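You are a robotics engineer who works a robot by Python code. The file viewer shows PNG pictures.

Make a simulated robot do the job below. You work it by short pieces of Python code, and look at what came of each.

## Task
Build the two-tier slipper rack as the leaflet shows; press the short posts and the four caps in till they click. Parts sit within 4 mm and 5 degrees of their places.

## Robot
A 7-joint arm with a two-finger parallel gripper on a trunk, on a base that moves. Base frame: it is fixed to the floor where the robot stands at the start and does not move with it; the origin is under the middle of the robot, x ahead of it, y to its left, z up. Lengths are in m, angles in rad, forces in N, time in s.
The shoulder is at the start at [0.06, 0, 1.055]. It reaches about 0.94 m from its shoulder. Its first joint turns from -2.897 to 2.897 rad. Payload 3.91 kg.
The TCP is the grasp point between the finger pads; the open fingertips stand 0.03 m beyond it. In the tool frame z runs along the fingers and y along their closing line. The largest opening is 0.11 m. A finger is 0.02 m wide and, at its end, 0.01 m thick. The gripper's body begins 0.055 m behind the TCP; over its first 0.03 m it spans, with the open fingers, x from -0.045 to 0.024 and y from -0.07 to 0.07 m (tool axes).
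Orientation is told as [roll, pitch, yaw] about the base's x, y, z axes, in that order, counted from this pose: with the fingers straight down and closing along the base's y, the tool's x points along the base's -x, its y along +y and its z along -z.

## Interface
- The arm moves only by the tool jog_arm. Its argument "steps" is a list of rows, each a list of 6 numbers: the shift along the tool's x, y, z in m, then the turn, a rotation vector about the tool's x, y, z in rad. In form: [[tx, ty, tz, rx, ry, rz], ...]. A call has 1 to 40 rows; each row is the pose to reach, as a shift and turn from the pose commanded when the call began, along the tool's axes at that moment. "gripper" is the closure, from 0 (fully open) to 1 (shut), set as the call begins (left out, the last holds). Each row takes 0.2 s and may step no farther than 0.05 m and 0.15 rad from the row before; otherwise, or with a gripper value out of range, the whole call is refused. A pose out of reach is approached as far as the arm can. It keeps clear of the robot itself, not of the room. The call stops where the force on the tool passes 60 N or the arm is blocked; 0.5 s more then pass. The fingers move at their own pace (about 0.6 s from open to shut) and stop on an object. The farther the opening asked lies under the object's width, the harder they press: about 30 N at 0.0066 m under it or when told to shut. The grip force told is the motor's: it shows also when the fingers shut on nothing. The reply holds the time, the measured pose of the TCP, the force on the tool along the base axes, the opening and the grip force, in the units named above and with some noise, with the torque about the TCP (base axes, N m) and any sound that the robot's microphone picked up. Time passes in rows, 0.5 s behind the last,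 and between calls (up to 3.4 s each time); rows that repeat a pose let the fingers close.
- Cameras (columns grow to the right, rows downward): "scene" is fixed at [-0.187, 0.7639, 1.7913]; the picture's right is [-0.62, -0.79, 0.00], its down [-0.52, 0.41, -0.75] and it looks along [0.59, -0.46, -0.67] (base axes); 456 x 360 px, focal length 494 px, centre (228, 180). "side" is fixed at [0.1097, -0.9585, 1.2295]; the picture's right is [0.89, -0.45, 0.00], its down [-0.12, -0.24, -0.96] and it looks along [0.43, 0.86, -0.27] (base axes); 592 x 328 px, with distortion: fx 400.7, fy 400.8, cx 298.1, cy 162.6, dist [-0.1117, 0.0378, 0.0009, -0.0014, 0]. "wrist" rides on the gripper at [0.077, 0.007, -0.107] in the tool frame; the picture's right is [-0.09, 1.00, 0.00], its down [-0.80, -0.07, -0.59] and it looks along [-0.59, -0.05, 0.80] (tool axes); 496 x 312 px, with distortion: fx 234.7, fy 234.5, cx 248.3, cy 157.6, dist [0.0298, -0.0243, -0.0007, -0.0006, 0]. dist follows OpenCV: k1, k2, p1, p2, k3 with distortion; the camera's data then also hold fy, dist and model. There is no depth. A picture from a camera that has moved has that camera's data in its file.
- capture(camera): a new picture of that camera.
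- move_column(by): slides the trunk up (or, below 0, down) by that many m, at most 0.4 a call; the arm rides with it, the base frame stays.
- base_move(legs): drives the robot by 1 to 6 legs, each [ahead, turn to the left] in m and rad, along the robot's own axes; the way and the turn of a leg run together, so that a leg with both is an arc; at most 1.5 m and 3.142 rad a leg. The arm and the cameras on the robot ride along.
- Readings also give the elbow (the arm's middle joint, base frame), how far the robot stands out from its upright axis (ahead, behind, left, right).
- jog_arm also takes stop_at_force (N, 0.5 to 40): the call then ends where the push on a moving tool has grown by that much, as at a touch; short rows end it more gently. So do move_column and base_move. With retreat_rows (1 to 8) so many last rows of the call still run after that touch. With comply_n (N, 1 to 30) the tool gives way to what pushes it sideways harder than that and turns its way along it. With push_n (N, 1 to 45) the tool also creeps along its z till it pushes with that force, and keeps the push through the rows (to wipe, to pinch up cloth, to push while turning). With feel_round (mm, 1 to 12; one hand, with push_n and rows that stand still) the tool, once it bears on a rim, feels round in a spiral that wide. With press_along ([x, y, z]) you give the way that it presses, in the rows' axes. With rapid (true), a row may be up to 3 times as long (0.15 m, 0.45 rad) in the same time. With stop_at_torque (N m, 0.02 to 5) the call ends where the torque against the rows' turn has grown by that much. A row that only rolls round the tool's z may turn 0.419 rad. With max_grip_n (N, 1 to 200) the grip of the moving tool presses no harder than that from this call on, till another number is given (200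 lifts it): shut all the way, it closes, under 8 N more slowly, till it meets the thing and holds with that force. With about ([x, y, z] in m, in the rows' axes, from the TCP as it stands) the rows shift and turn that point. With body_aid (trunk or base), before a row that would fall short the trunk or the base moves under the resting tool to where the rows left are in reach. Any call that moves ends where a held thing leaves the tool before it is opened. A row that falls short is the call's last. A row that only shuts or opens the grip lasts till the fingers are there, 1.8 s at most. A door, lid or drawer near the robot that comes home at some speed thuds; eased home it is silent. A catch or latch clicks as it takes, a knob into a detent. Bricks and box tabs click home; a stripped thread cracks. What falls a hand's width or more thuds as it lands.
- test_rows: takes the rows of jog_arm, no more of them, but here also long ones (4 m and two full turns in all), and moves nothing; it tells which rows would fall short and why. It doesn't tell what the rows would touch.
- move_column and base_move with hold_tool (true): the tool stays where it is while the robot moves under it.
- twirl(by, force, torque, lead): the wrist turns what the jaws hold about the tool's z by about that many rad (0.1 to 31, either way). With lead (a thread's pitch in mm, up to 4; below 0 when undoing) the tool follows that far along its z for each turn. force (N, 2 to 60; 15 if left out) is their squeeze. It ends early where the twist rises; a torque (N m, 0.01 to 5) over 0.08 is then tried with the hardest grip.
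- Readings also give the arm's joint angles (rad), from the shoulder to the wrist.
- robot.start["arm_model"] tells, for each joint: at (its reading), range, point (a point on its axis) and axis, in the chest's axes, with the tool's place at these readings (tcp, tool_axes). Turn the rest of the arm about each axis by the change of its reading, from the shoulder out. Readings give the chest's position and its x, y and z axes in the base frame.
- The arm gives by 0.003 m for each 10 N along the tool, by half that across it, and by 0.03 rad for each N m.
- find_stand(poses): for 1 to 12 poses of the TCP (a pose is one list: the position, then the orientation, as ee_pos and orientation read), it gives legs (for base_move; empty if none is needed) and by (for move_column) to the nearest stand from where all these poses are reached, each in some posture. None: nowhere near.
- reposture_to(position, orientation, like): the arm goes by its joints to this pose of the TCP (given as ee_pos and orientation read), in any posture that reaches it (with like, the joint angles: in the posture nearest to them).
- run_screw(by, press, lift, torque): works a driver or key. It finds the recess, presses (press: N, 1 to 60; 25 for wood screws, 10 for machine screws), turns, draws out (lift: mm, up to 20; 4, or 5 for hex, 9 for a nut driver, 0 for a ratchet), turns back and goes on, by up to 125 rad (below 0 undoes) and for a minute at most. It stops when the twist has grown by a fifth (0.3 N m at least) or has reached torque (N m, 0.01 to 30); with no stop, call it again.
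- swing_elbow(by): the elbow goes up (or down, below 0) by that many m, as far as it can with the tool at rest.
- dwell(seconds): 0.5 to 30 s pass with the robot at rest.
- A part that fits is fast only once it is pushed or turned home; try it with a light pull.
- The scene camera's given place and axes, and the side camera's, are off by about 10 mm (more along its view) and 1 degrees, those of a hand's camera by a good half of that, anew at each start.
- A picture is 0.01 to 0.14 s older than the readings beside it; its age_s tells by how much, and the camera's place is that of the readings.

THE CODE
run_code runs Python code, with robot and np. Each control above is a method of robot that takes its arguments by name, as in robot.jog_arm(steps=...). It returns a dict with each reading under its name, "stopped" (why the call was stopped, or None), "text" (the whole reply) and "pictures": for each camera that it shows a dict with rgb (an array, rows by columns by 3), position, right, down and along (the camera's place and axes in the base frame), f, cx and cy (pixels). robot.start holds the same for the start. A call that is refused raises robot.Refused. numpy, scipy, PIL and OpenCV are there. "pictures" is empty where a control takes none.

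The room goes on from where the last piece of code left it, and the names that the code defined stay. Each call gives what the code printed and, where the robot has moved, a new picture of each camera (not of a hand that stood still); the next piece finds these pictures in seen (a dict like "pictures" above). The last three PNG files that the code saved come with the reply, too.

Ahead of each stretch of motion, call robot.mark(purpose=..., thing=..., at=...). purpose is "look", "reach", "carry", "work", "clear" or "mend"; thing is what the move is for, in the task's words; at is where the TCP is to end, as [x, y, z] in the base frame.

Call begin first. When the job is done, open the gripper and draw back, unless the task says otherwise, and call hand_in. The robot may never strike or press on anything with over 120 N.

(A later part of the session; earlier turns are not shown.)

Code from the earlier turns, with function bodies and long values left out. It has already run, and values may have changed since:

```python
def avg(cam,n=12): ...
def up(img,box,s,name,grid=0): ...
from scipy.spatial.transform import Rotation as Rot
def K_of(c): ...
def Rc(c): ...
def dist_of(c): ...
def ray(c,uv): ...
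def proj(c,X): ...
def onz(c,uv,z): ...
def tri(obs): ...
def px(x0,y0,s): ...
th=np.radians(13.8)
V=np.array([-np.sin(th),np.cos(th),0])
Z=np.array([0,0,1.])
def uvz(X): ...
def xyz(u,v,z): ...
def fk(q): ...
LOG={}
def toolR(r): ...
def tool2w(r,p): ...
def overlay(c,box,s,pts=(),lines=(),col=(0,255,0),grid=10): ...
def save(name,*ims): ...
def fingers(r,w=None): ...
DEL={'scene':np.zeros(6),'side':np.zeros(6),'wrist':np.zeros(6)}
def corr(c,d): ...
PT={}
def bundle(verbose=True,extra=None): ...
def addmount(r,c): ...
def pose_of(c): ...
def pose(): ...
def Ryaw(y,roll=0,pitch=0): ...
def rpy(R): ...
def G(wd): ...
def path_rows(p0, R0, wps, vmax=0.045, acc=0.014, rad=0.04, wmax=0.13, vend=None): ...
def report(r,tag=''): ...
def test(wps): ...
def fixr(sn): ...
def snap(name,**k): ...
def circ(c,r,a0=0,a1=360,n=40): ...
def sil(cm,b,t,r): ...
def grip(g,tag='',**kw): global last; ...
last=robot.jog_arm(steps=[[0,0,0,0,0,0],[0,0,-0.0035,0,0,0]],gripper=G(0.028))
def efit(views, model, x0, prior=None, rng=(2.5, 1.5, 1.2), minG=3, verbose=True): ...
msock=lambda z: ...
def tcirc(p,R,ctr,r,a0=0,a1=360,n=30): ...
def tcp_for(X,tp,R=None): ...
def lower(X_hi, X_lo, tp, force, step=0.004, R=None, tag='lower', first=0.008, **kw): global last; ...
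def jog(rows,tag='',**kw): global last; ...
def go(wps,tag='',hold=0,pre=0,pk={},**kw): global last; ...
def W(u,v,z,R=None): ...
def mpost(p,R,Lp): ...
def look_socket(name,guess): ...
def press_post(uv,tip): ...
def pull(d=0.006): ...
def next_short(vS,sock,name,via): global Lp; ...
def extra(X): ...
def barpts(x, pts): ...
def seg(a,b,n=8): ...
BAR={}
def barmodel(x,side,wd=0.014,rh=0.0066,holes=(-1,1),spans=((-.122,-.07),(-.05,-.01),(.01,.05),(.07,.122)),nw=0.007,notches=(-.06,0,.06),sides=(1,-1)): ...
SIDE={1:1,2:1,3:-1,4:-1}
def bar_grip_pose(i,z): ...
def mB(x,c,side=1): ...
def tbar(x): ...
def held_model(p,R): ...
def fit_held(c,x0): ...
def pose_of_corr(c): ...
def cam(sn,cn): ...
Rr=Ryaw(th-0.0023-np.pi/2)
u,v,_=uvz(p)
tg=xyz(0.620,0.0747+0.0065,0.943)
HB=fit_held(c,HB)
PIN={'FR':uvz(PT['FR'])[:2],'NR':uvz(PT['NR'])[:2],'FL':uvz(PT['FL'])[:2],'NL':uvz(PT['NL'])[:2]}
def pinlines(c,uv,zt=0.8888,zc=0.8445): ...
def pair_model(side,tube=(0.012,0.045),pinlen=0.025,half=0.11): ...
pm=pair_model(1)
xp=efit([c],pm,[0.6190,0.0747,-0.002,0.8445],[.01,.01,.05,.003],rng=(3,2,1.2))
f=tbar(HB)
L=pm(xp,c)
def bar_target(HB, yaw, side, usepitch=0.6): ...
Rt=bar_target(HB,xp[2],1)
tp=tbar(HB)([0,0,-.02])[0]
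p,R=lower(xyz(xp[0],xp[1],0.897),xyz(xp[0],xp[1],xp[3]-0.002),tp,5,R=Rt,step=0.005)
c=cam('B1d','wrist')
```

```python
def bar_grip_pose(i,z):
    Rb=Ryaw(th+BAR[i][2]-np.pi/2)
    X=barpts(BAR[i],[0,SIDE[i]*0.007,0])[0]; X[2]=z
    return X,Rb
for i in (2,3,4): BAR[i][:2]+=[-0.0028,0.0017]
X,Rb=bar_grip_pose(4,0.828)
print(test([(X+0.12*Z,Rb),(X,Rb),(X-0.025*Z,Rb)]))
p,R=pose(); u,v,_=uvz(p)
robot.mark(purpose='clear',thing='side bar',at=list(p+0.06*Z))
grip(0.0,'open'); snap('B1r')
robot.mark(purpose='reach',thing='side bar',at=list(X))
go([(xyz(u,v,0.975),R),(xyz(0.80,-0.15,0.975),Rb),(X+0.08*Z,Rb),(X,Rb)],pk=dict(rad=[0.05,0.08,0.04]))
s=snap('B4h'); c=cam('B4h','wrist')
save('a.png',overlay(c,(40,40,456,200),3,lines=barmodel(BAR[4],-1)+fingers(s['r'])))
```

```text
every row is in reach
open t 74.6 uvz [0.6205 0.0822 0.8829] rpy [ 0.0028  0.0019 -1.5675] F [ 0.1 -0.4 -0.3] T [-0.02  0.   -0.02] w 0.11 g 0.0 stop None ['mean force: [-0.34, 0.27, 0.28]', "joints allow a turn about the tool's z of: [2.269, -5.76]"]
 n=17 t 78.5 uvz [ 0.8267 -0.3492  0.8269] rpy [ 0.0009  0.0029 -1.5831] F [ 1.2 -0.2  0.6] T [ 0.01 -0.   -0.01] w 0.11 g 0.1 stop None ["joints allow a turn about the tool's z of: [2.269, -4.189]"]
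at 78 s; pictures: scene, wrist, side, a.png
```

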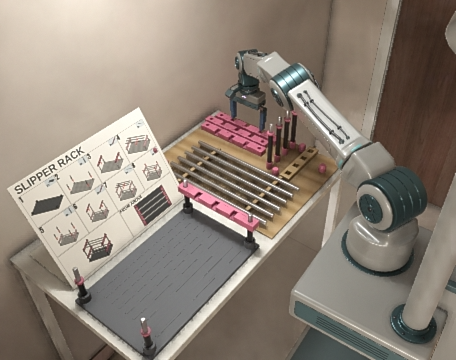

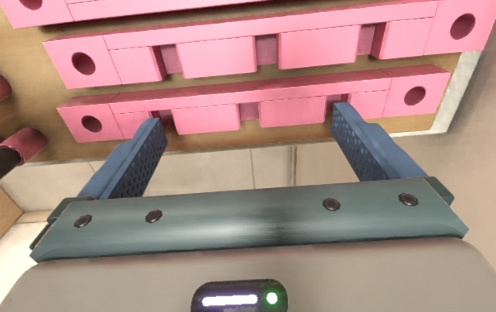

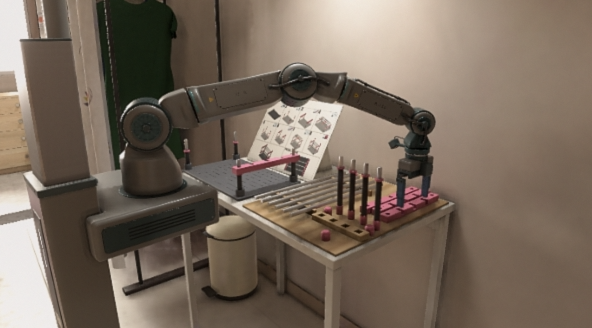

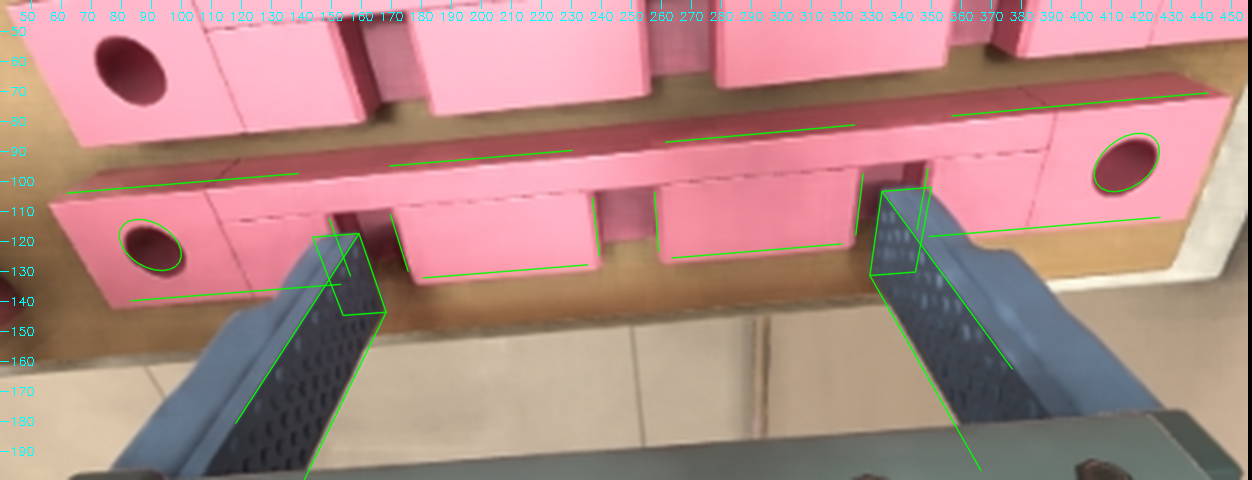

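```python
def fit_bar(c,i):
    side=SIDE[i]
    m=lambda x,c:barmodel(x,side,holes=(-1,1),spans=((-.122,-.09),(-.045,-.012),(.012,.045),(.09,.122)),sides=(1,-1),notches=(0,),rh=0.0065)
    x=efit([c],m,BAR[i],[.01,.01,.1,.01],rng=(3,2,1.2)); BAR[i]=x; return m(x,c)
def take_bar(i,name):
    X,Rb=bar_grip_pose(i,BAR[i][3]+0.0195)
    robot.mark(purpose='reach',thing='side bar',at=list(X))
    p,R=lower(X+0.015*Z,X,np.zeros(3),4,R=Rb)
    assert last['stopped'] is None
    grip(1.0,'shut'); snap(name)
    assert 0.103<last['width']<0.107
L=fit_bar(c,4)
assert np.linalg.norm(BAR[4][:2]-[0.8282,-0.343])<0.004
take_bar(4,'B4g')
def held_model(p,R,op=1):
    def m(x,c):
        f=tbar(x); t=np.linspace(0,2*np.pi,24); L=[]
        for hs in (-1,1): L.append(np.stack([hs*.11+.0065*np.cos(t),.0065*np.sin(t),0*t],1))
        for a0,a1 in ((-.122,-.09),(-.045,-.012),(.012,.045),(.09,.122)):
            L.append(seg([a0,.014,0],[a1,.014,0])); L.append(seg([a0,.014,-.02],[a1,.014,-.02]))
        for a0,a1 in ((-.122,-.098),(-.04,-.012),(.012,.04),(.098,.122)): L.append(seg([a0,-.014,0],[a1,-.014,0]))
        for sg in (1,-1): L.append(seg([sg*.007,-op*.003,0],[sg*.007,op*.012,0],4))
        return [p+f(l)@R.T for l in L]
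    return m
def fit_held(c,x0,op):
    return efit([c],held_model(c['_p'],c['_R'],op),x0,[.005,.005,.005,.05,.05,.01],rng=(3,1.5,1.2))
c=cam('B4g','wrist'); 
HB=fit_held(c,[0.007,0,0.019,0,0,0],-1)
save('a.png',overlay(c,(20,40,476,200),3,lines=held_model(c['_p'],c['_R'],-1)(HB,c)))
```

```text
efit [ 0.8284 -0.3448 -0.0062  0.7853] n 120 / 120 rms px 0.17
lower t 80.0 uvz [ 0.8298 -0.3535  0.8063] rpy [-0.0006  0.0051 -1.5733] F [-1.   1.  -0.4] T [-0.02  0.04  0.01] w 0.11 g 0.1 stop None ["joints allow a turn about the tool's z of: [2.269, -4.189]"]
   point at [ 0.8298 -0.3535  0.8063]
shut t 80.7 uvz [ 0.83   -0.3532  0.8063] rpy [ 0.0009  0.0042 -1.5732] F [-0.6 -0.3 -0.2] T [ 0.02 -0.04  0.03] w 0.1053 g 30.2 stop None ['mean force: [-0.15, 0.22, 0.79]', "joints allow a turn about the tool's z of: [2.269, -4.189]"]
efit [ 0.0076  0.0001  0.0198  0.0027  0.0033 -0.0154] n 152 / 152 rms px 0.26
at 81 s; pictures: scene, wrist, side, a.png
```

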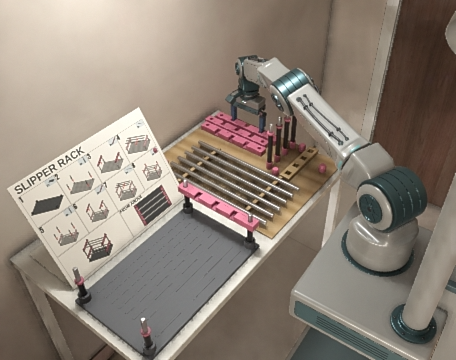

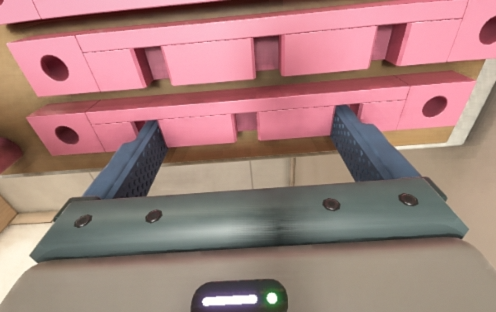

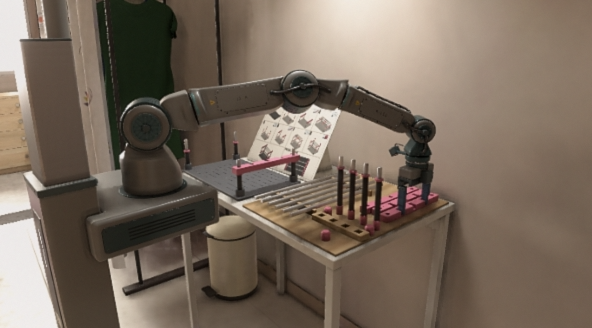

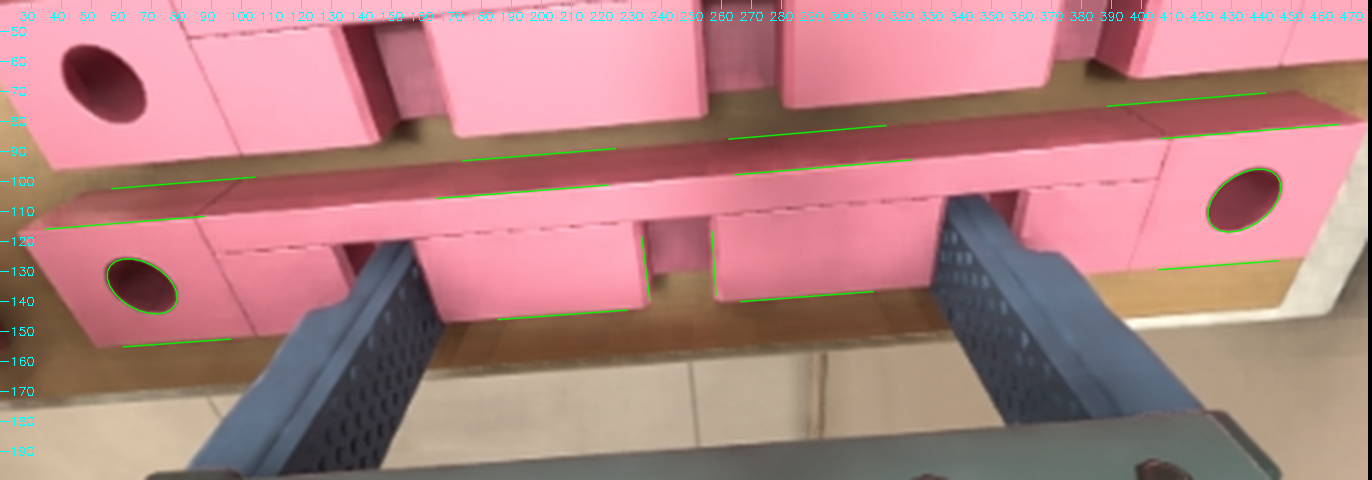

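```python
Rr=Ryaw(th-0.002-np.pi/2)
p,R=pose(); u,v,_=uvz(p)
tg=xyz(0.6205,0.4548-0.0076,0.945)
wps=[(xyz(u,v,0.89),R),(xyz(0.825,-0.20,0.99),Rr),(xyz(0.63,0.03,0.99),Rr),(xyz(0.6205,0.40,0.98),Rr),(tg,Rr)]
print(test(wps))
robot.mark(purpose='carry',thing='side bar',at=list(tg))
go(wps,pk=dict(rad=[0.05,0.06,0.08,0.04],vmax=0.045,acc=0.012))
s=snap('B4p'); c=cam('B4p','wrist')
HB=fit_held(c,HB,-1)
pm=pair_model(1,pinlen=0.017)
L=pm([0.6205,0.4548,-0.002,0.8445],c)
save('a.png',overlay(c,(60,30,180,150),6,lines=L),overlay(c,(320,15,440,135),6,lines=L))
```

```text
every row is in reach
 n=25 t 86.2 uvz [0.6215 0.4489 0.9413] rpy [-0.002  -0.0043 -1.5742] F [ 1.2  0.5 -0.7] T [-0.03  0.03  0.03] w 0.1053 g 30.2 stop None ["joints allow a turn about the tool's z of: [1.047, -5.934]"]
efit [ 0.0075  0.0003  0.0198  0.004   0.0056 -0.0098] n 148 / 152 rms px 0.35
at 86 s; pictures: scene, wrist, side, a.png
```

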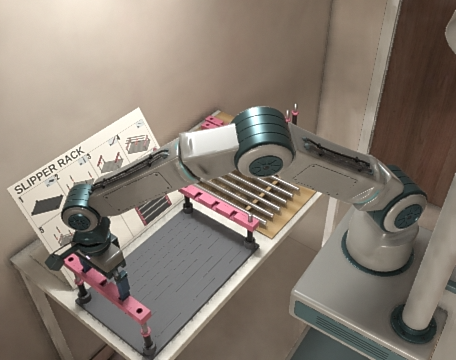

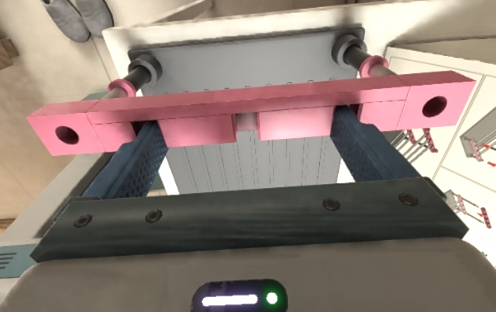

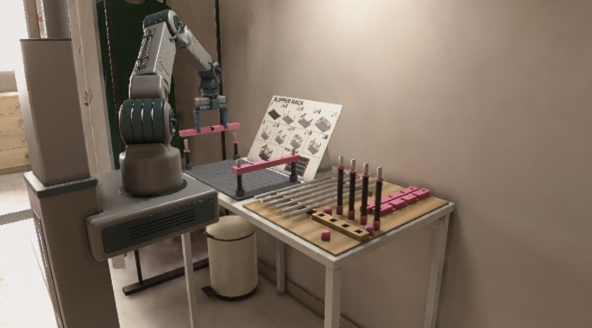

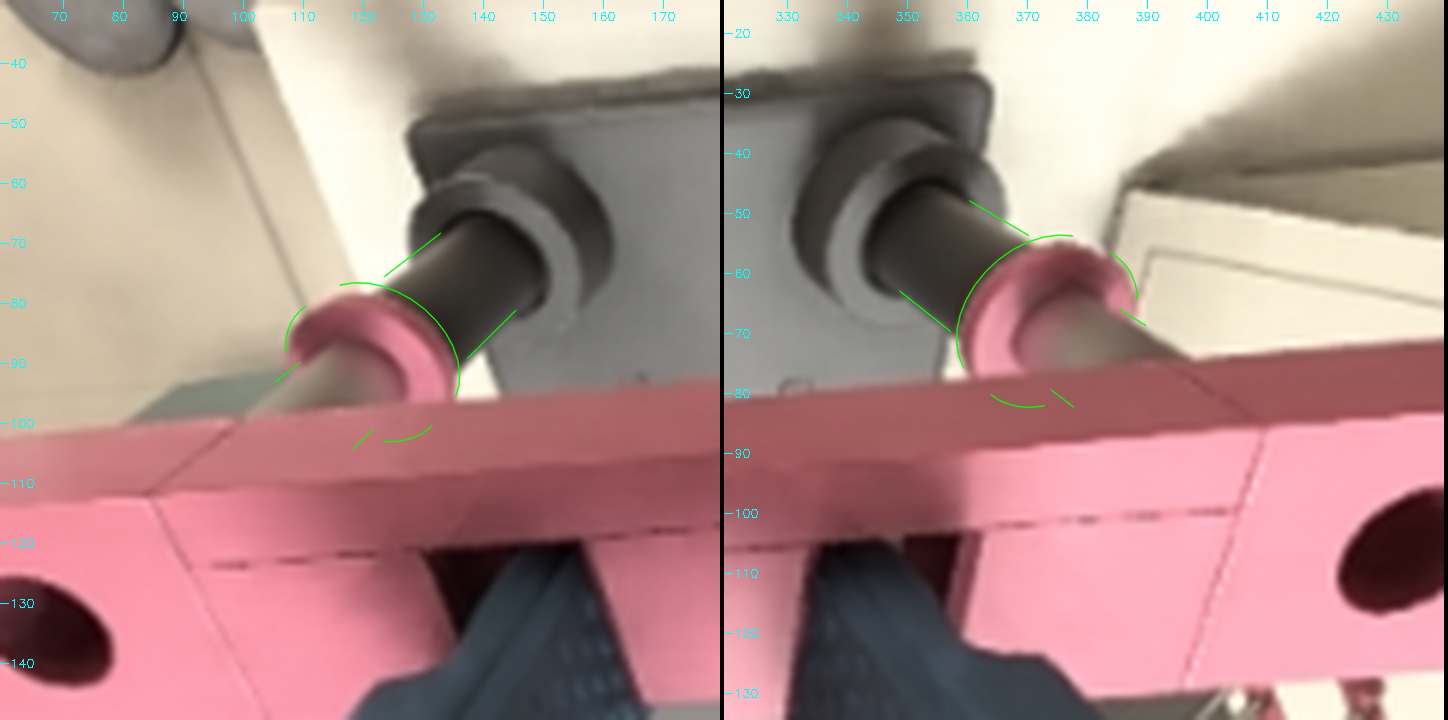

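```python
def visible(L,c,rowmax):
    return [l for l in L if (proj(c,l)[:,1]<np.interp(proj(c,l)[:,0],*rowmax)).all()]
def masked(pm,x0,c,rowmax):
    keep=[i for i,l in enumerate(pm(x0,c)) if (proj(c,l)[:,1]<np.interp(proj(c,l)[:,0],*rowmax)).all()]
    return lambda x,c:[pm(x,c)[i] for i in keep]
x0=[0.6205,0.4538,-0.002,0.8445]
pm2=masked(pm,x0,c,([100,400],[97,73]))
xp=efit([c],pm2,x0,[.01,.01,.05,.002],rng=(2.5,2,1.2))
f=tbar(HB); p,R=c['_p'],c['_R']
print('holes (bottom)',[uvz(p+R@f([a_,0,-.02])[0]) for a_ in (-.11,.11)])
L=pm2(xp,c)
save('a.png',overlay(c,(90,40,180,110),8,lines=L),overlay(c,(320,25,410,95),8,lines=L))
assert abs(xp[0]-0.6205)<0.003 and abs(xp[1]-0.454)<0.003 and abs(xp[2])<0.012
Rt=bar_target(HB,xp[2],1); tp=tbar(HB)([0,0,-.02])[0]
robot.mark(purpose='carry',thing='side bar',at=list(tcp_for(xyz(xp[0],xp[1],xp[3]),tp,Rt)))
p,R=lower(xyz(xp[0],xp[1],0.895),xyz(xp[0],xp[1],0.8415),tp,5,R=Rt,step=0.005)
s=snap('B4d'); c=cam('B4d','wrist')
save('b.png',overlay(c,(20,50,180,190),4),overlay(c,(320,30,480,170),4))
```

```text
efit [ 0.6209  0.4541 -0.0033  0.8443] n 78 / 88 rms px 0.33
holes (bottom) [array([0.5116, 0.4569, 0.9024]), array([0.7316, 0.4552, 0.9007])]
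lower t 89.5 uvz [0.6195 0.4464 0.8849] rpy [ 0.0016  0.0075 -1.5698] F [ 0.   0.5 -0.1] T [-0.02  0.04  0.  ] w 0.1053 g 30.5 stop stopped in row 12: the force on the tool changed by as much as was asked; the commanded pose now lies on the row's line, as far along as the tool got ["joints allow a turn about the tool's z of: [1.222, -5.934]", "stopped in row 12: the force on the tool changed by as much as was asked; the commanded pose now lies on the row's line, as far along as the tool got"]
   point at [0.6198 0.454  0.8452]
at 89 s; pictures: scene, wrist, side, a.png, b.png
```

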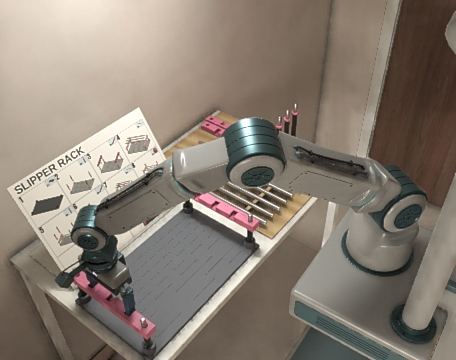

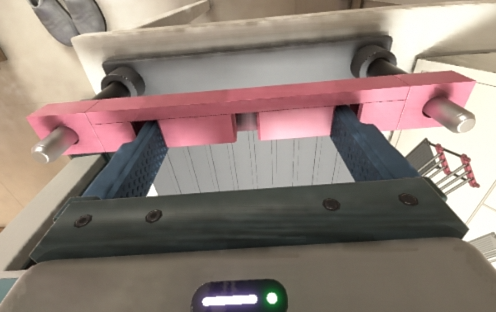

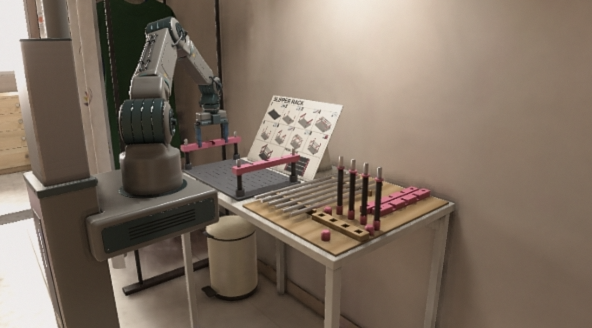

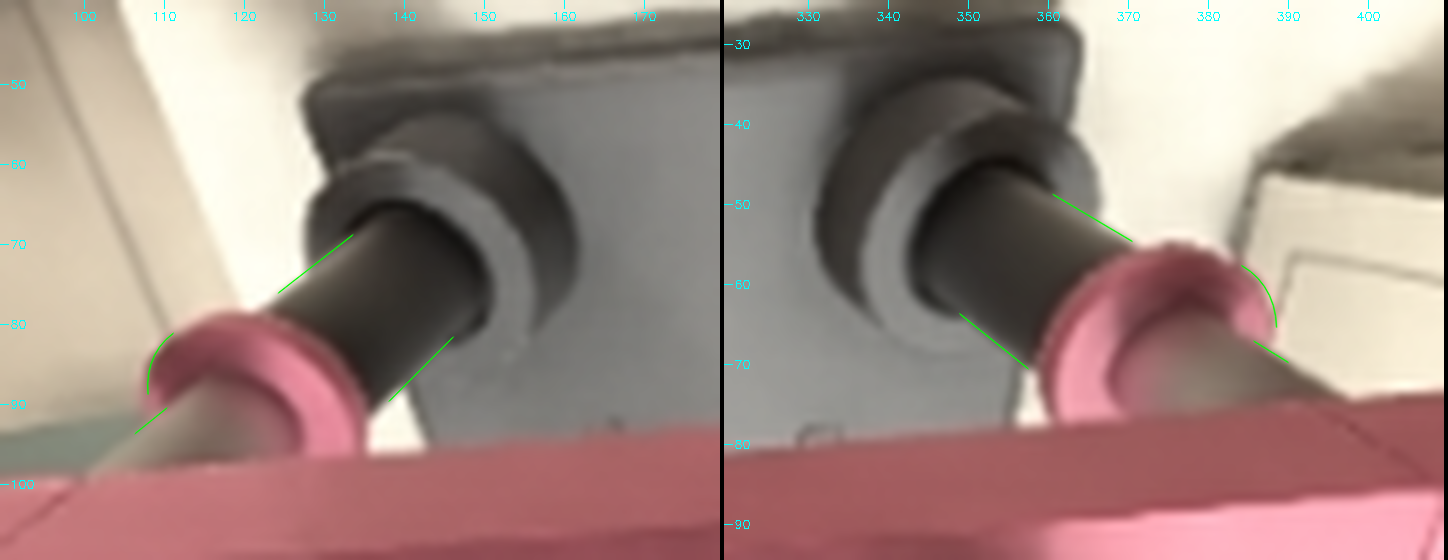

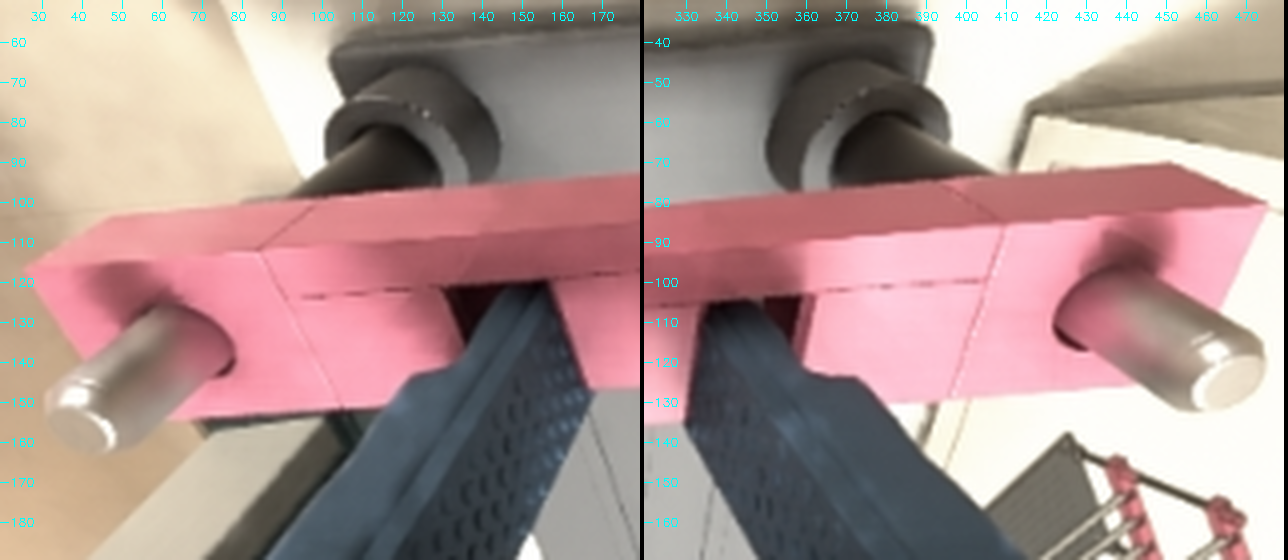

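```python
def rod_sil(c,u0,u1,v,dv,z,r):
    return sil(c,xyz(u0,v+dv*(u0-.705),z),xyz(u1,v+dv*(u1-.705),z),r)
def vcirc(u,v,z,r,a0,a1,n=10):
    t=np.radians(np.linspace(a0,a1,n)); return xyz(u,v,z)+r*(np.outer(np.cos(t),V)+np.outer(np.sin(t),Z))
cB=cam('Bh','wrist'); cA=cam('base','wrist'); cN=cam('NRh','wrist'); cF=cam('FRh','wrist')
ROD={}
for i in range(6):
    v0=-0.0057-0.034*i
    def m(x,c):
        if c is cA: return rod_sil(c,.53,.57,x[0],x[1],x[2],x[3])+rod_sil(c,.60,.63,x[0],x[1],x[2],x[3])
        if c is cB: return rod_sil(c,.72,.80,x[0],x[1],x[2],x[3])
        if c is cN: return rod_sil(c,.525,.57,x[0],x[1],x[2],x[3])+rod_sil(c,.60,.64,x[0],x[1],x[2],x[3])
        if c is cF: return rod_sil(c,.69,.80,x[0],x[1],x[2],x[3])
    ROD[i]=efit([cA,cB,cN,cF],m,[v0,0,0.784,0.006],[.005,.02,.005,.001],rng=(2,1.5,1.2))
zr=np.mean([ROD[i][2] for i in ROD]); print(zr)
Ln=[];Lf=[]
for i in ROD:
    Ln.append(vcirc(0.515,ROD[i][0],zr,.006,0,360,24)); Lf.append(vcirc(0.895,ROD[i][0],zr,.006,0,360,24))
save('a.png',overlay(cN,(0,65,190,115),7,lines=Ln))
save('b.png',overlay(cB,(270,120,420,170),9,lines=Lf))
save('c.png',overlay(cA,(280,0,440,30),9,lines=Ln))
```

```text
efit [-0.0066 -0.0034  0.7821  0.0049] n 142 / 144 rms px 0.28
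efit [-0.041  -0.0046  0.7822  0.005 ] n 141 / 144 rms px 0.23
efit [-0.0754 -0.0052  0.7824  0.005 ] n 142 / 144 rms px 0.22
efit [-0.1097 -0.0063  0.7824  0.005 ] n 142 / 144 rms px 0.27
efit [-0.1441 -0.0066  0.7823  0.005 ] n 144 / 144 rms px 0.33
efit [-0.1784 -0.0087  0.7825  0.0051] n 134 / 144 rms px 0.38
0.7823310285522252
at 89 s; pictures: a.png, b.png, c.png
```

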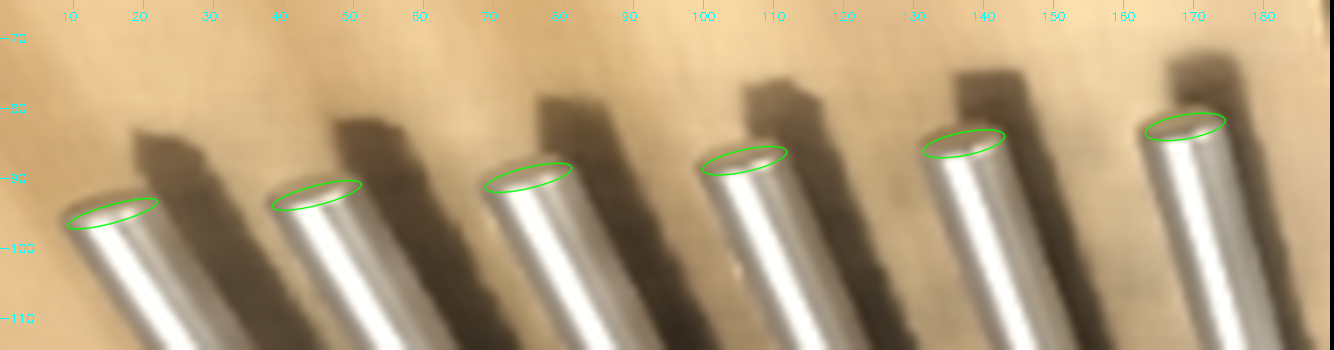

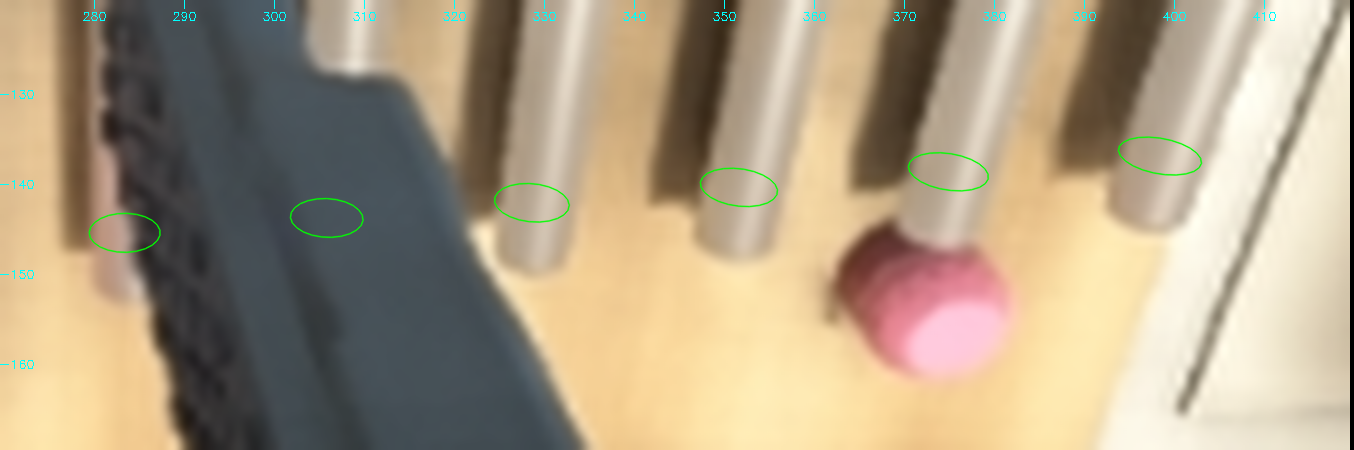

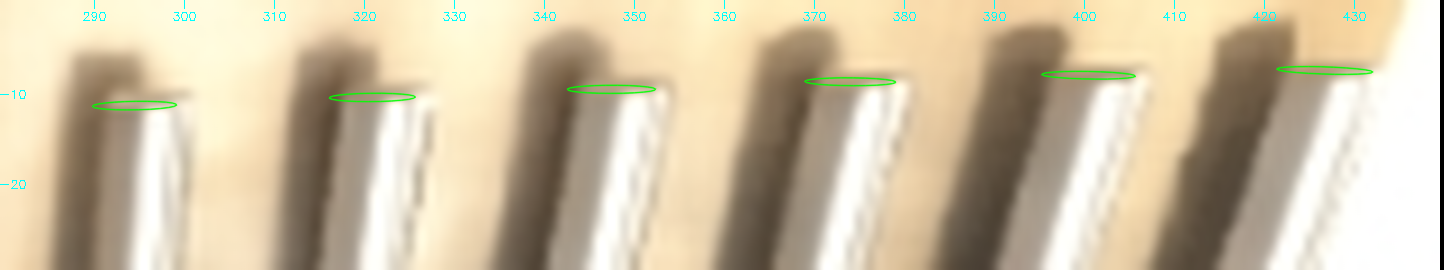

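```python
# blind end of the notches
for sn,i,b in [('B4h',4,BAR[4]),('B1h3',1,BAR[1])]:
    c=cam(sn,'wrist'); sd=SIDE[i]
    m=lambda x,c:[barpts(b,seg([-.005,-sd*x[0],0],[.005,-sd*x[0],0],8))]
    efit([c],m,[0.006],rng=(3,1.5))
c=cam('B4h','wrist'); b=BAR[4]
L=[barpts(b,seg([-.03,k,0],[.03,k,0])) for k in (.006,.014,-.014)]
c1=cam('B1h3','wrist'); L1=[barpts(BAR[1],seg([-.03,-k,0],[.03,-k,0])) for k in (.006,.014,-.014)]
save('a.png',overlay(c,(215,75,285,140),10,lines=L),overlay(c1,(215,90,285,155),10,lines=L1))
cP=cam('B1p','wrist')
save('b.png',overlay(cP,(170,150,250,200),9),overlay(cP,(410,125,496,185),9))
cG=cam('B1h3','wrist')
save('c.png',overlay(cG,(180,0,360,90),8))
for i in range(4):
    m=lambda x,c:[vcirc(x[0],ROD[i][0]-0.0007,zr,.006,40,140,12)]
    efit([cB],m,[0.905],rng=(3,1.5))
```

```text
efit [0.0061] n 8 / 8 rms px 0.09
efit [0.0058] n 8 / 8 rms px 0.16
efit [0.9066] n 12 / 12 rms px 0.41
efit [0.9066] n 12 / 12 rms px 0.28
efit [0.9061] n 12 / 12 rms px 0.5
efit [0.9068] n 11 / 12 rms px 0.64
at 89 s; pictures: a.png, b.png, c.png
```

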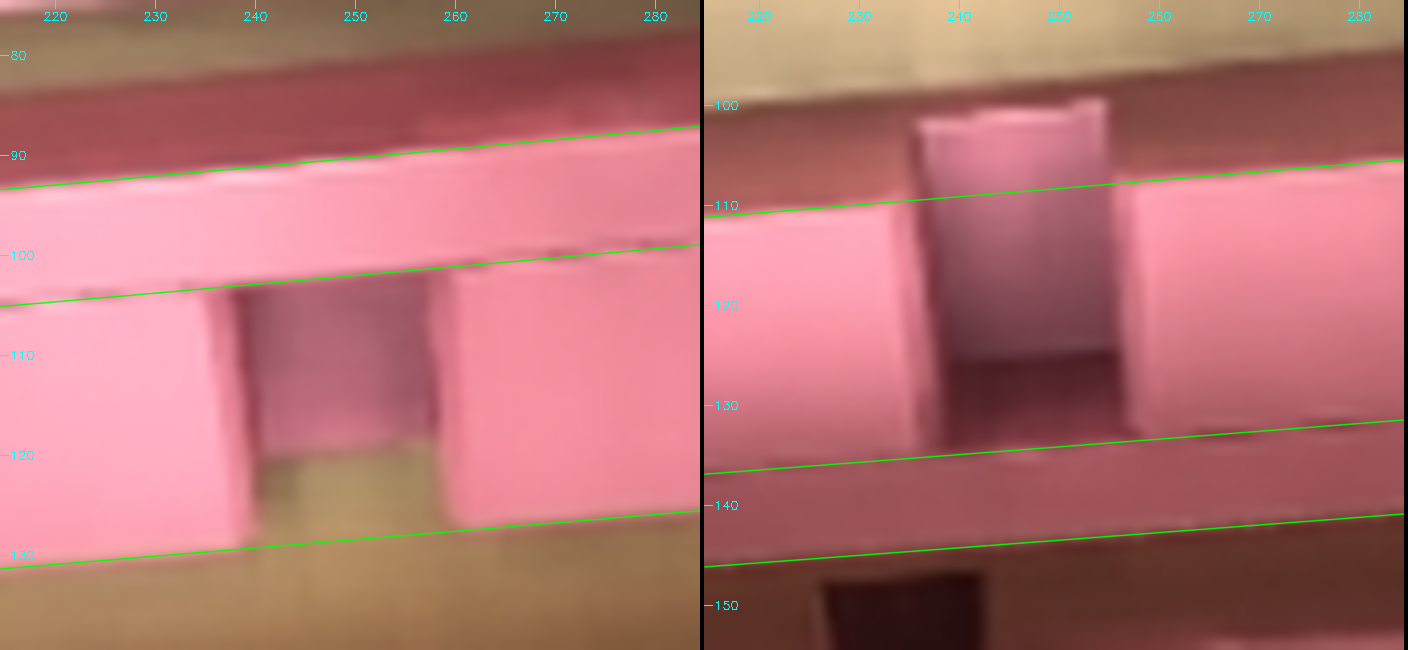

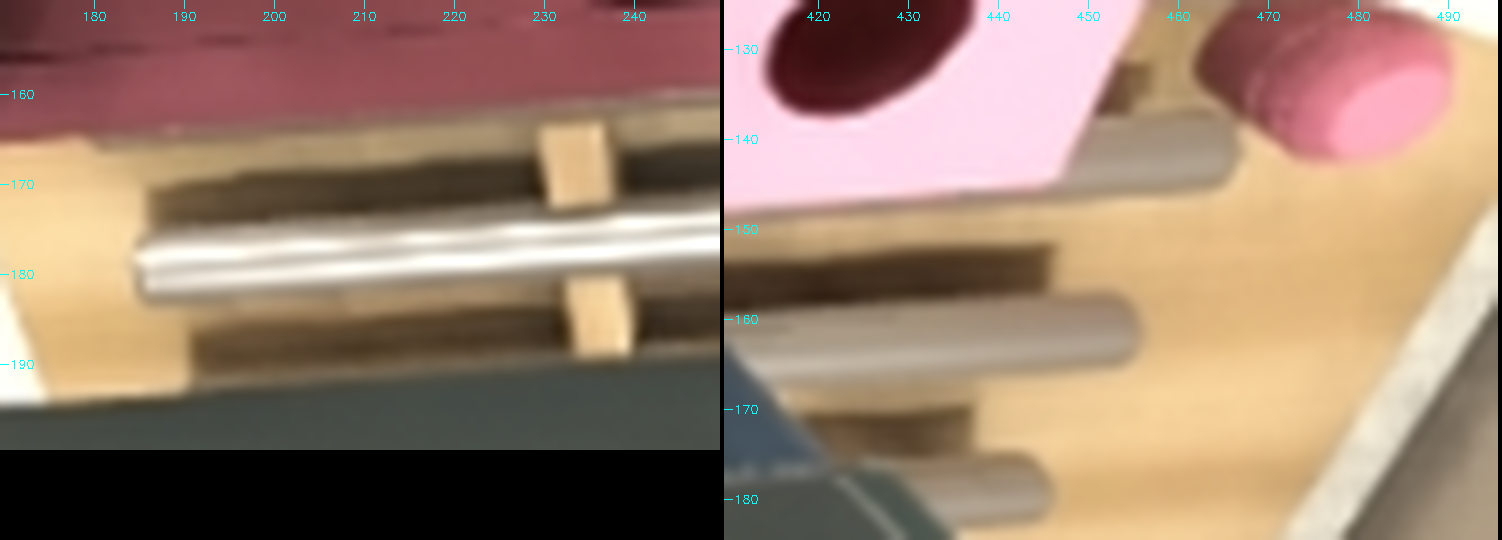

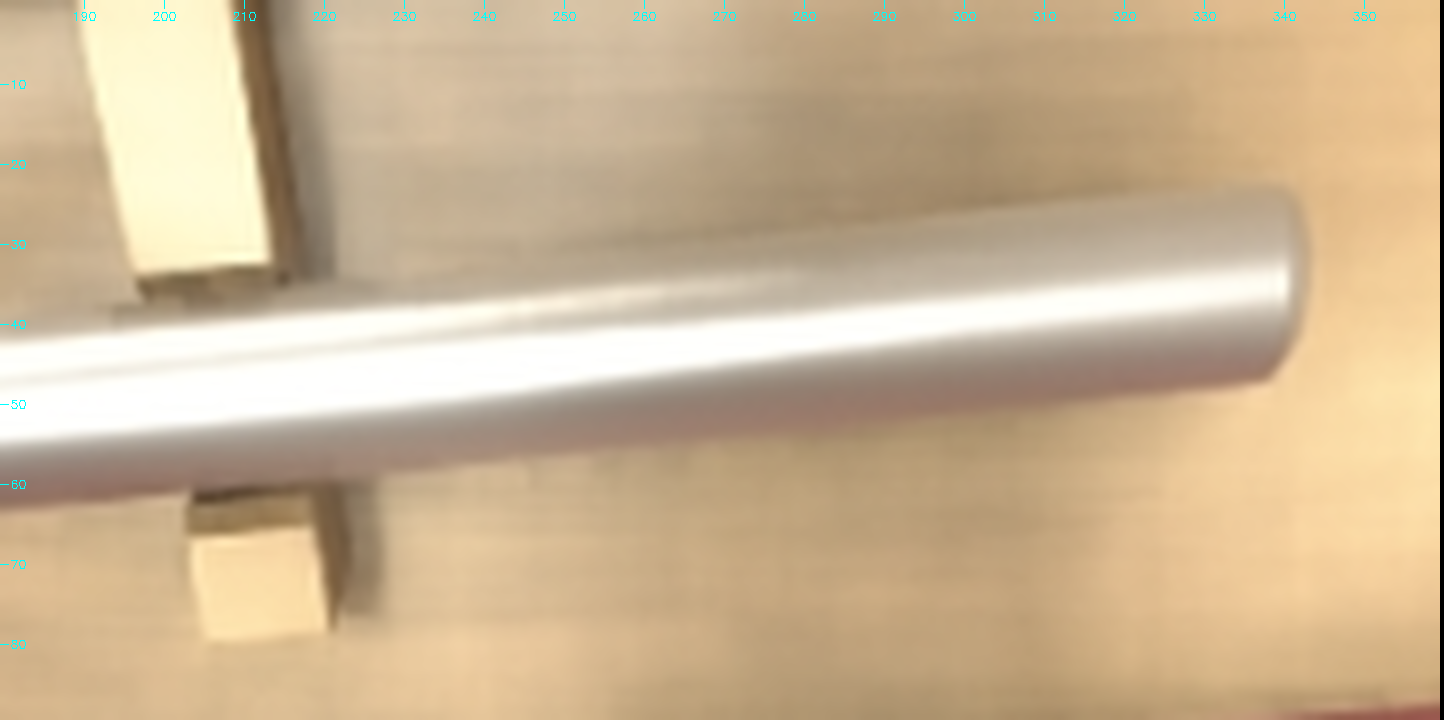

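```python
p,R=pose(); u,v,_=uvz(p)
robot.mark(purpose='clear',thing='side bar',at=list(p+0.03*Z))
grip(0.0,'open'); snap('B4r')
go([(p+0.035*Z,R)],pk=dict(acc=0.02))
UR=0.7103
Rp=Ryaw(th-0.005)
robot.mark(purpose='reach',thing='rod',at=list(xyz(UR,ROD[1][0],0.8055)))
go([(xyz(u,v-0.02,0.96),R),(xyz(UR,ROD[1][0],0.965),Rp),(xyz(UR,ROD[1][0],0.83),Rp)],gripper=G(0.026),pk=dict(rad=[0.04,0.045]))
s=snap('R1h'); c=cam('R1h','wrist')
def fit_rod(c,i,spans=((.65,.70),)):
    m=lambda x,c:sum([rod_sil(c,a_,b_,x[0],x[1],zr,x[2]) for a_,b_ in spans],[])
    x=efit([c],m,[ROD[i][0],-0.005,0.0057],[.005,.005,.0005],rng=(4,2,1.2)); return x,m(x,c)
x,L=fit_rod(c,1)
save('a.png',overlay(c,(120,0,380,200),5,lines=L+fingers(s['r'])))
```

```text
open t 90.0 uvz [0.6193 0.4459 0.8854] rpy [ 0.0015  0.0073 -1.5699] F [-0.2  0.5 -0.1] T [ 0.    0.   -0.03] w 0.1098 g 0.0 stop None ['mean force: [-0.37, 0.03, 0.17]', "joints allow a turn about the tool's z of: [1.222, -5.934]"]
 n=2 t 91.0 uvz [0.6194 0.4458 0.9189] rpy [ 0.0076  0.0106 -1.5679] F [-0.1 -0.1  0. ] T [-0.04 -0.05  0.02] w 0.1098 g 0.1 stop None ["joints allow a turn about the tool's z of: [1.047, -5.934]"]
 n=22 t 95.9 uvz [ 0.7104 -0.0409  0.8313] rpy [-0.0032  0.0017 -0.0087] F [0.5 0.1 0.5] T [-0.01  0.03  0.01] w 0.0265 g 0.0 stop None ["joints allow a turn about the tool's z of: [3.84, -3.84]"]
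efit [-0.0414 -0.006   0.0066] n 24 / 24 rms px 0.19
at 96 s; pictures: scene, wrist, side, a.png
```

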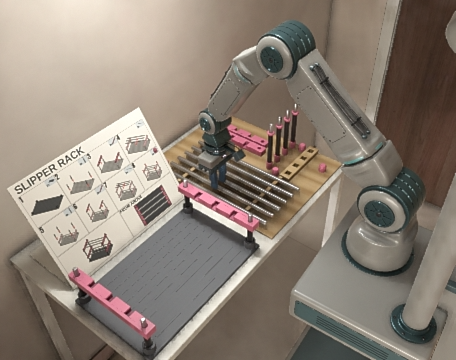

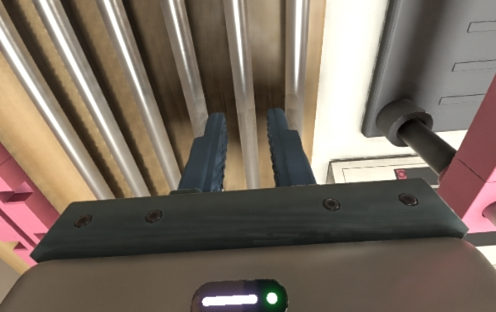

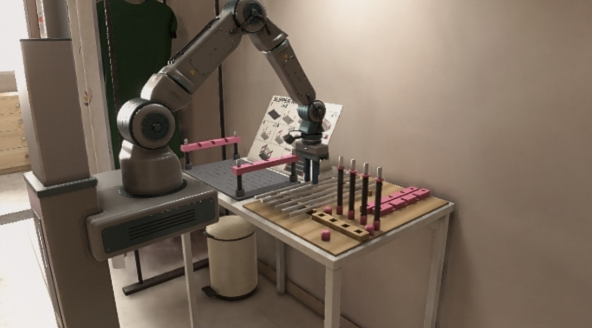

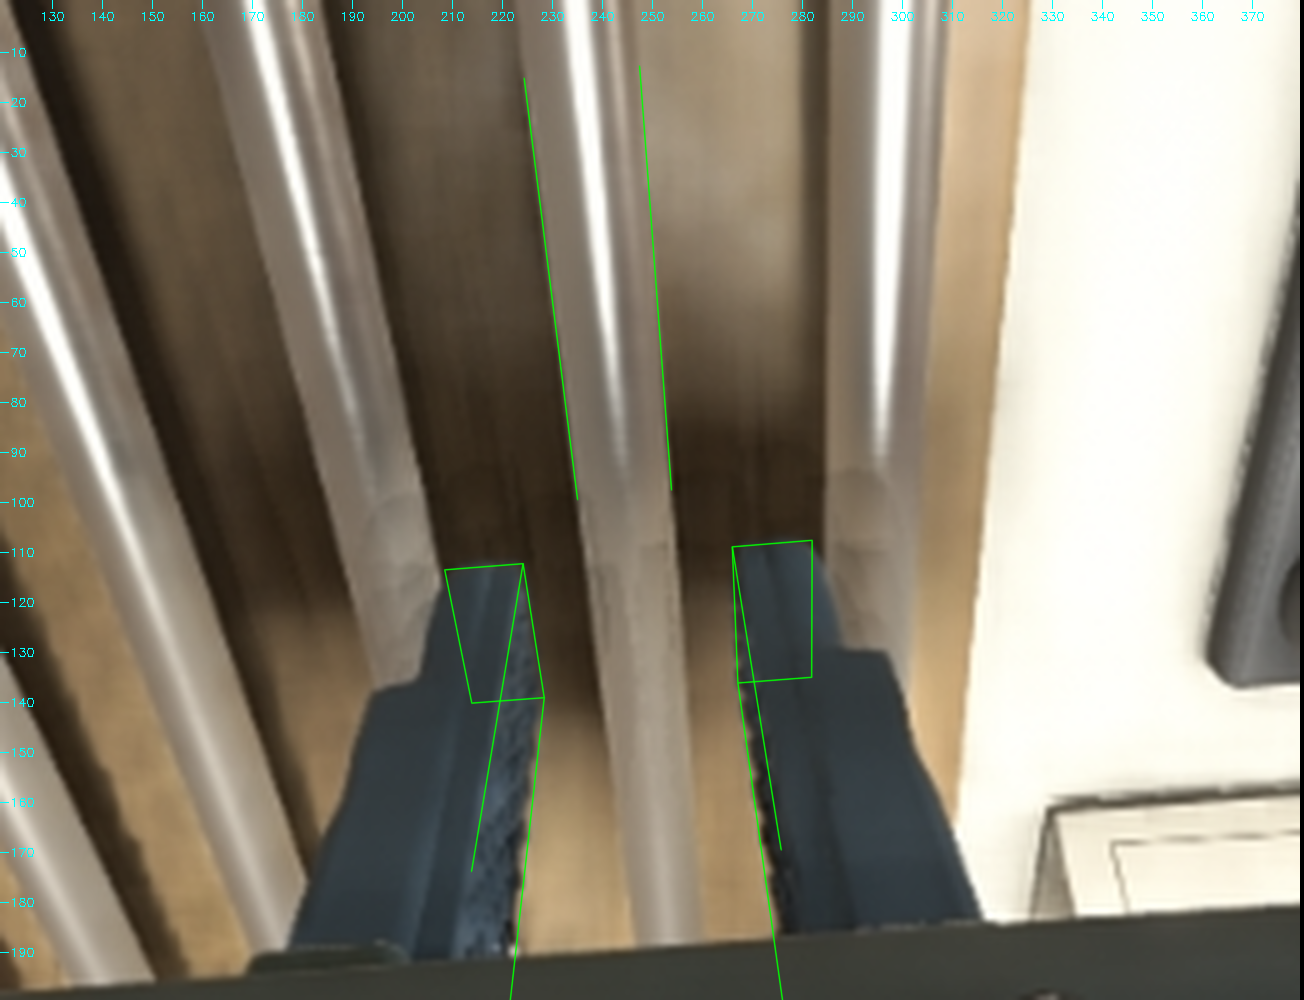

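```python
m=lambda x,c:sum([rod_sil(c,.65,.695,x[0]-(k-1)*0.0343,x[1],x[2],x[3]) for k in (0,1,2,3)],[])
x=efit([c],m,[-0.0414,-0.005,zr,0.0063],[.005,.005,.005,.001],rng=(2,1.5,1.2))
zr=x[2]
def cmp_scene(sn,box=(165,130,310,235),s=5,ref='start',cn='scene'):
    return overlay(cam(ref,cn),box,s),overlay(cam(sn,cn),box,s)
save('a.png',*cmp_scene('R1h'))
```

```text
efit [-0.0414 -0.0074  0.7827  0.0065] n 91 / 96 rms px 0.16
at 96 s; pictures: a.png
```

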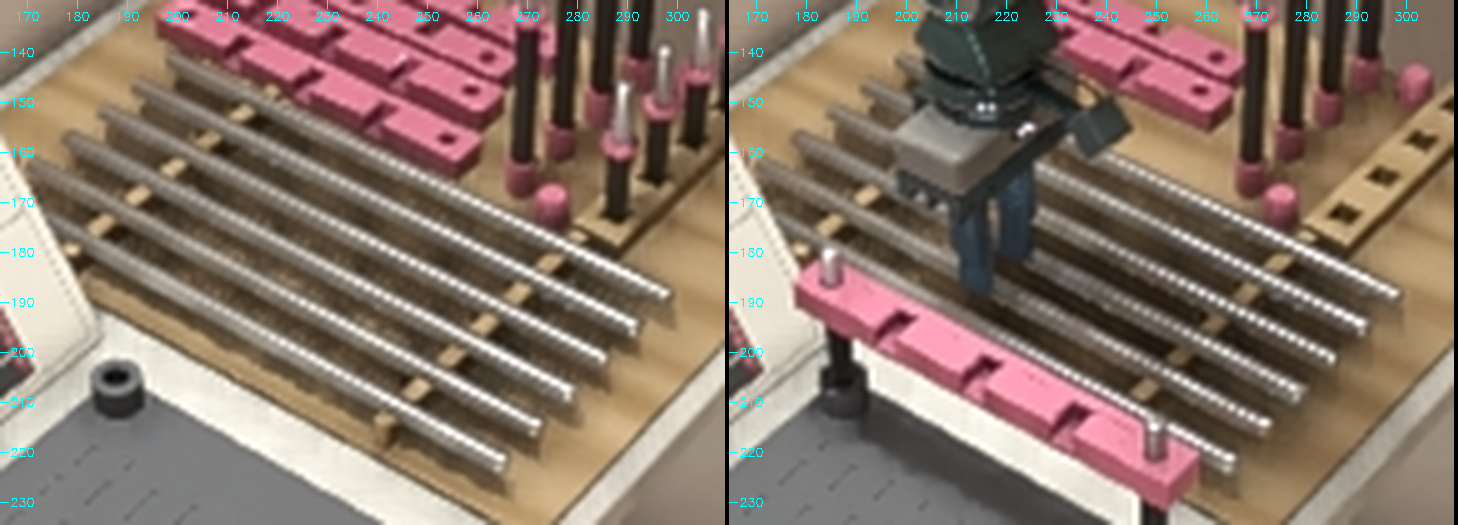

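```python
def rod_clear(wps,pk,rod_t,obst):
    p0,Rn=pose(); rows=np.array(path_rows(p0,Rn,wps,**pk)); best={}
    rows=np.vstack([np.linspace(a_,b_,4) for a_,b_ in zip(rows[:-1],rows[1:])])
    for r in rows:
        p=p0+Rn@r[:3]; R=Rn@Rot.from_rotvec(r[3:]).as_matrix()
        P=np.array([uvz(p+R@(rod_t+[t,0,0])) for t in np.linspace(-.195,.195,79)])
        du=(0.78+(np.minimum(P[:,2],1.03)-0.77)*0.6-P[:,0])*0.857; dv=0.03-P[:,1]
        d=np.where((du>0)&(dv>0),np.hypot(du,dv),np.maximum(du,dv)).min()-.006; best['leaflet']=min(best.get('leaflet',9),d)
        for k,(uu,vv,zt,rr) in obst.items():
            d=np.hypot(np.maximum(np.hypot(P[:,0]-uu,P[:,1]-vv)-rr,0),np.maximum(P[:,2]-zt,0)).min()-.006; best[k]=min(best.get(k,9),d)
    return len(rows)//4+1,{k:round(float(v),3) for k,v in best.items()}
OB1={k:(PIN[k][0],PIN[k][1],0.889,0.006) for k in PIN}; OB1.update({'L1':(0.653,-0.225,0.936,0.011),'bar':(0.62,0.075,0.865,0.014)})
def take_rod(v,yaw=-0.006,roll=0.0):
    global rod_t
    Rp=Ryaw(th+yaw,roll=roll); C=xyz(UR,v,zr); tp=np.array([0,0,0.023])
    robot.mark(purpose='reach',thing='rod',at=list(tcp_for(C,tp,Rp)))
    go([(tcp_for(C,tp,Rp),Rp)],pk=dict(acc=0.008))
    p,R=grip(1.0,'shut'); assert 0.009<last['width']<0.0135
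    rod_t=R.T@(C-p); rod_t[1]=0; print('rod in tool',rod_t)
    return p,R
p,R=take_rod(-0.0414); snap('R1g')
def Rrod(pitch=0.0,roll=0.0): return Ryaw(th-0.002-np.pi/2)@Rot.from_rotvec([0,pitch,0]).as_matrix()@Rot.from_rotvec([roll,0,0]).as_matrix()
# the tool's -x end of the rod points to the right bar (-v)
for pt in (0.04,-0.04): print(pt,uvz(Rrod(pt)@[-.195,0,0]))
```

```text
n=3 t 96.8 uvz [ 0.7095 -0.0414  0.8062] rpy [ 0.0005 -0.0019 -0.0075] F [0.3 0.4 0.5] T [0.04 0.   0.  ] w 0.0265 g 0.1 stop None ["joints allow a turn about the tool's z of: [4.014, -3.84]"]
shut t 97.4 uvz [ 0.7096 -0.0415  0.8063] rpy [ 0.0008 -0.0023 -0.0073] F [ 0.1 -0.2 -0.7] T [-0.01 -0.11 -0.01] w 0.0118 g 30.0 stop None ['mean force: [0.27, -0.29, -0.13]', "joints allow a turn about the tool's z of: [4.014, -3.84]"]
rod in tool [-0.0006  0.      0.0236]
0.04 [-0.0004 -0.1948 -0.0078]
-0.04 [-0.0004 -0.1948  0.0078]
at 97 s; pictures: scene, wrist, side
```

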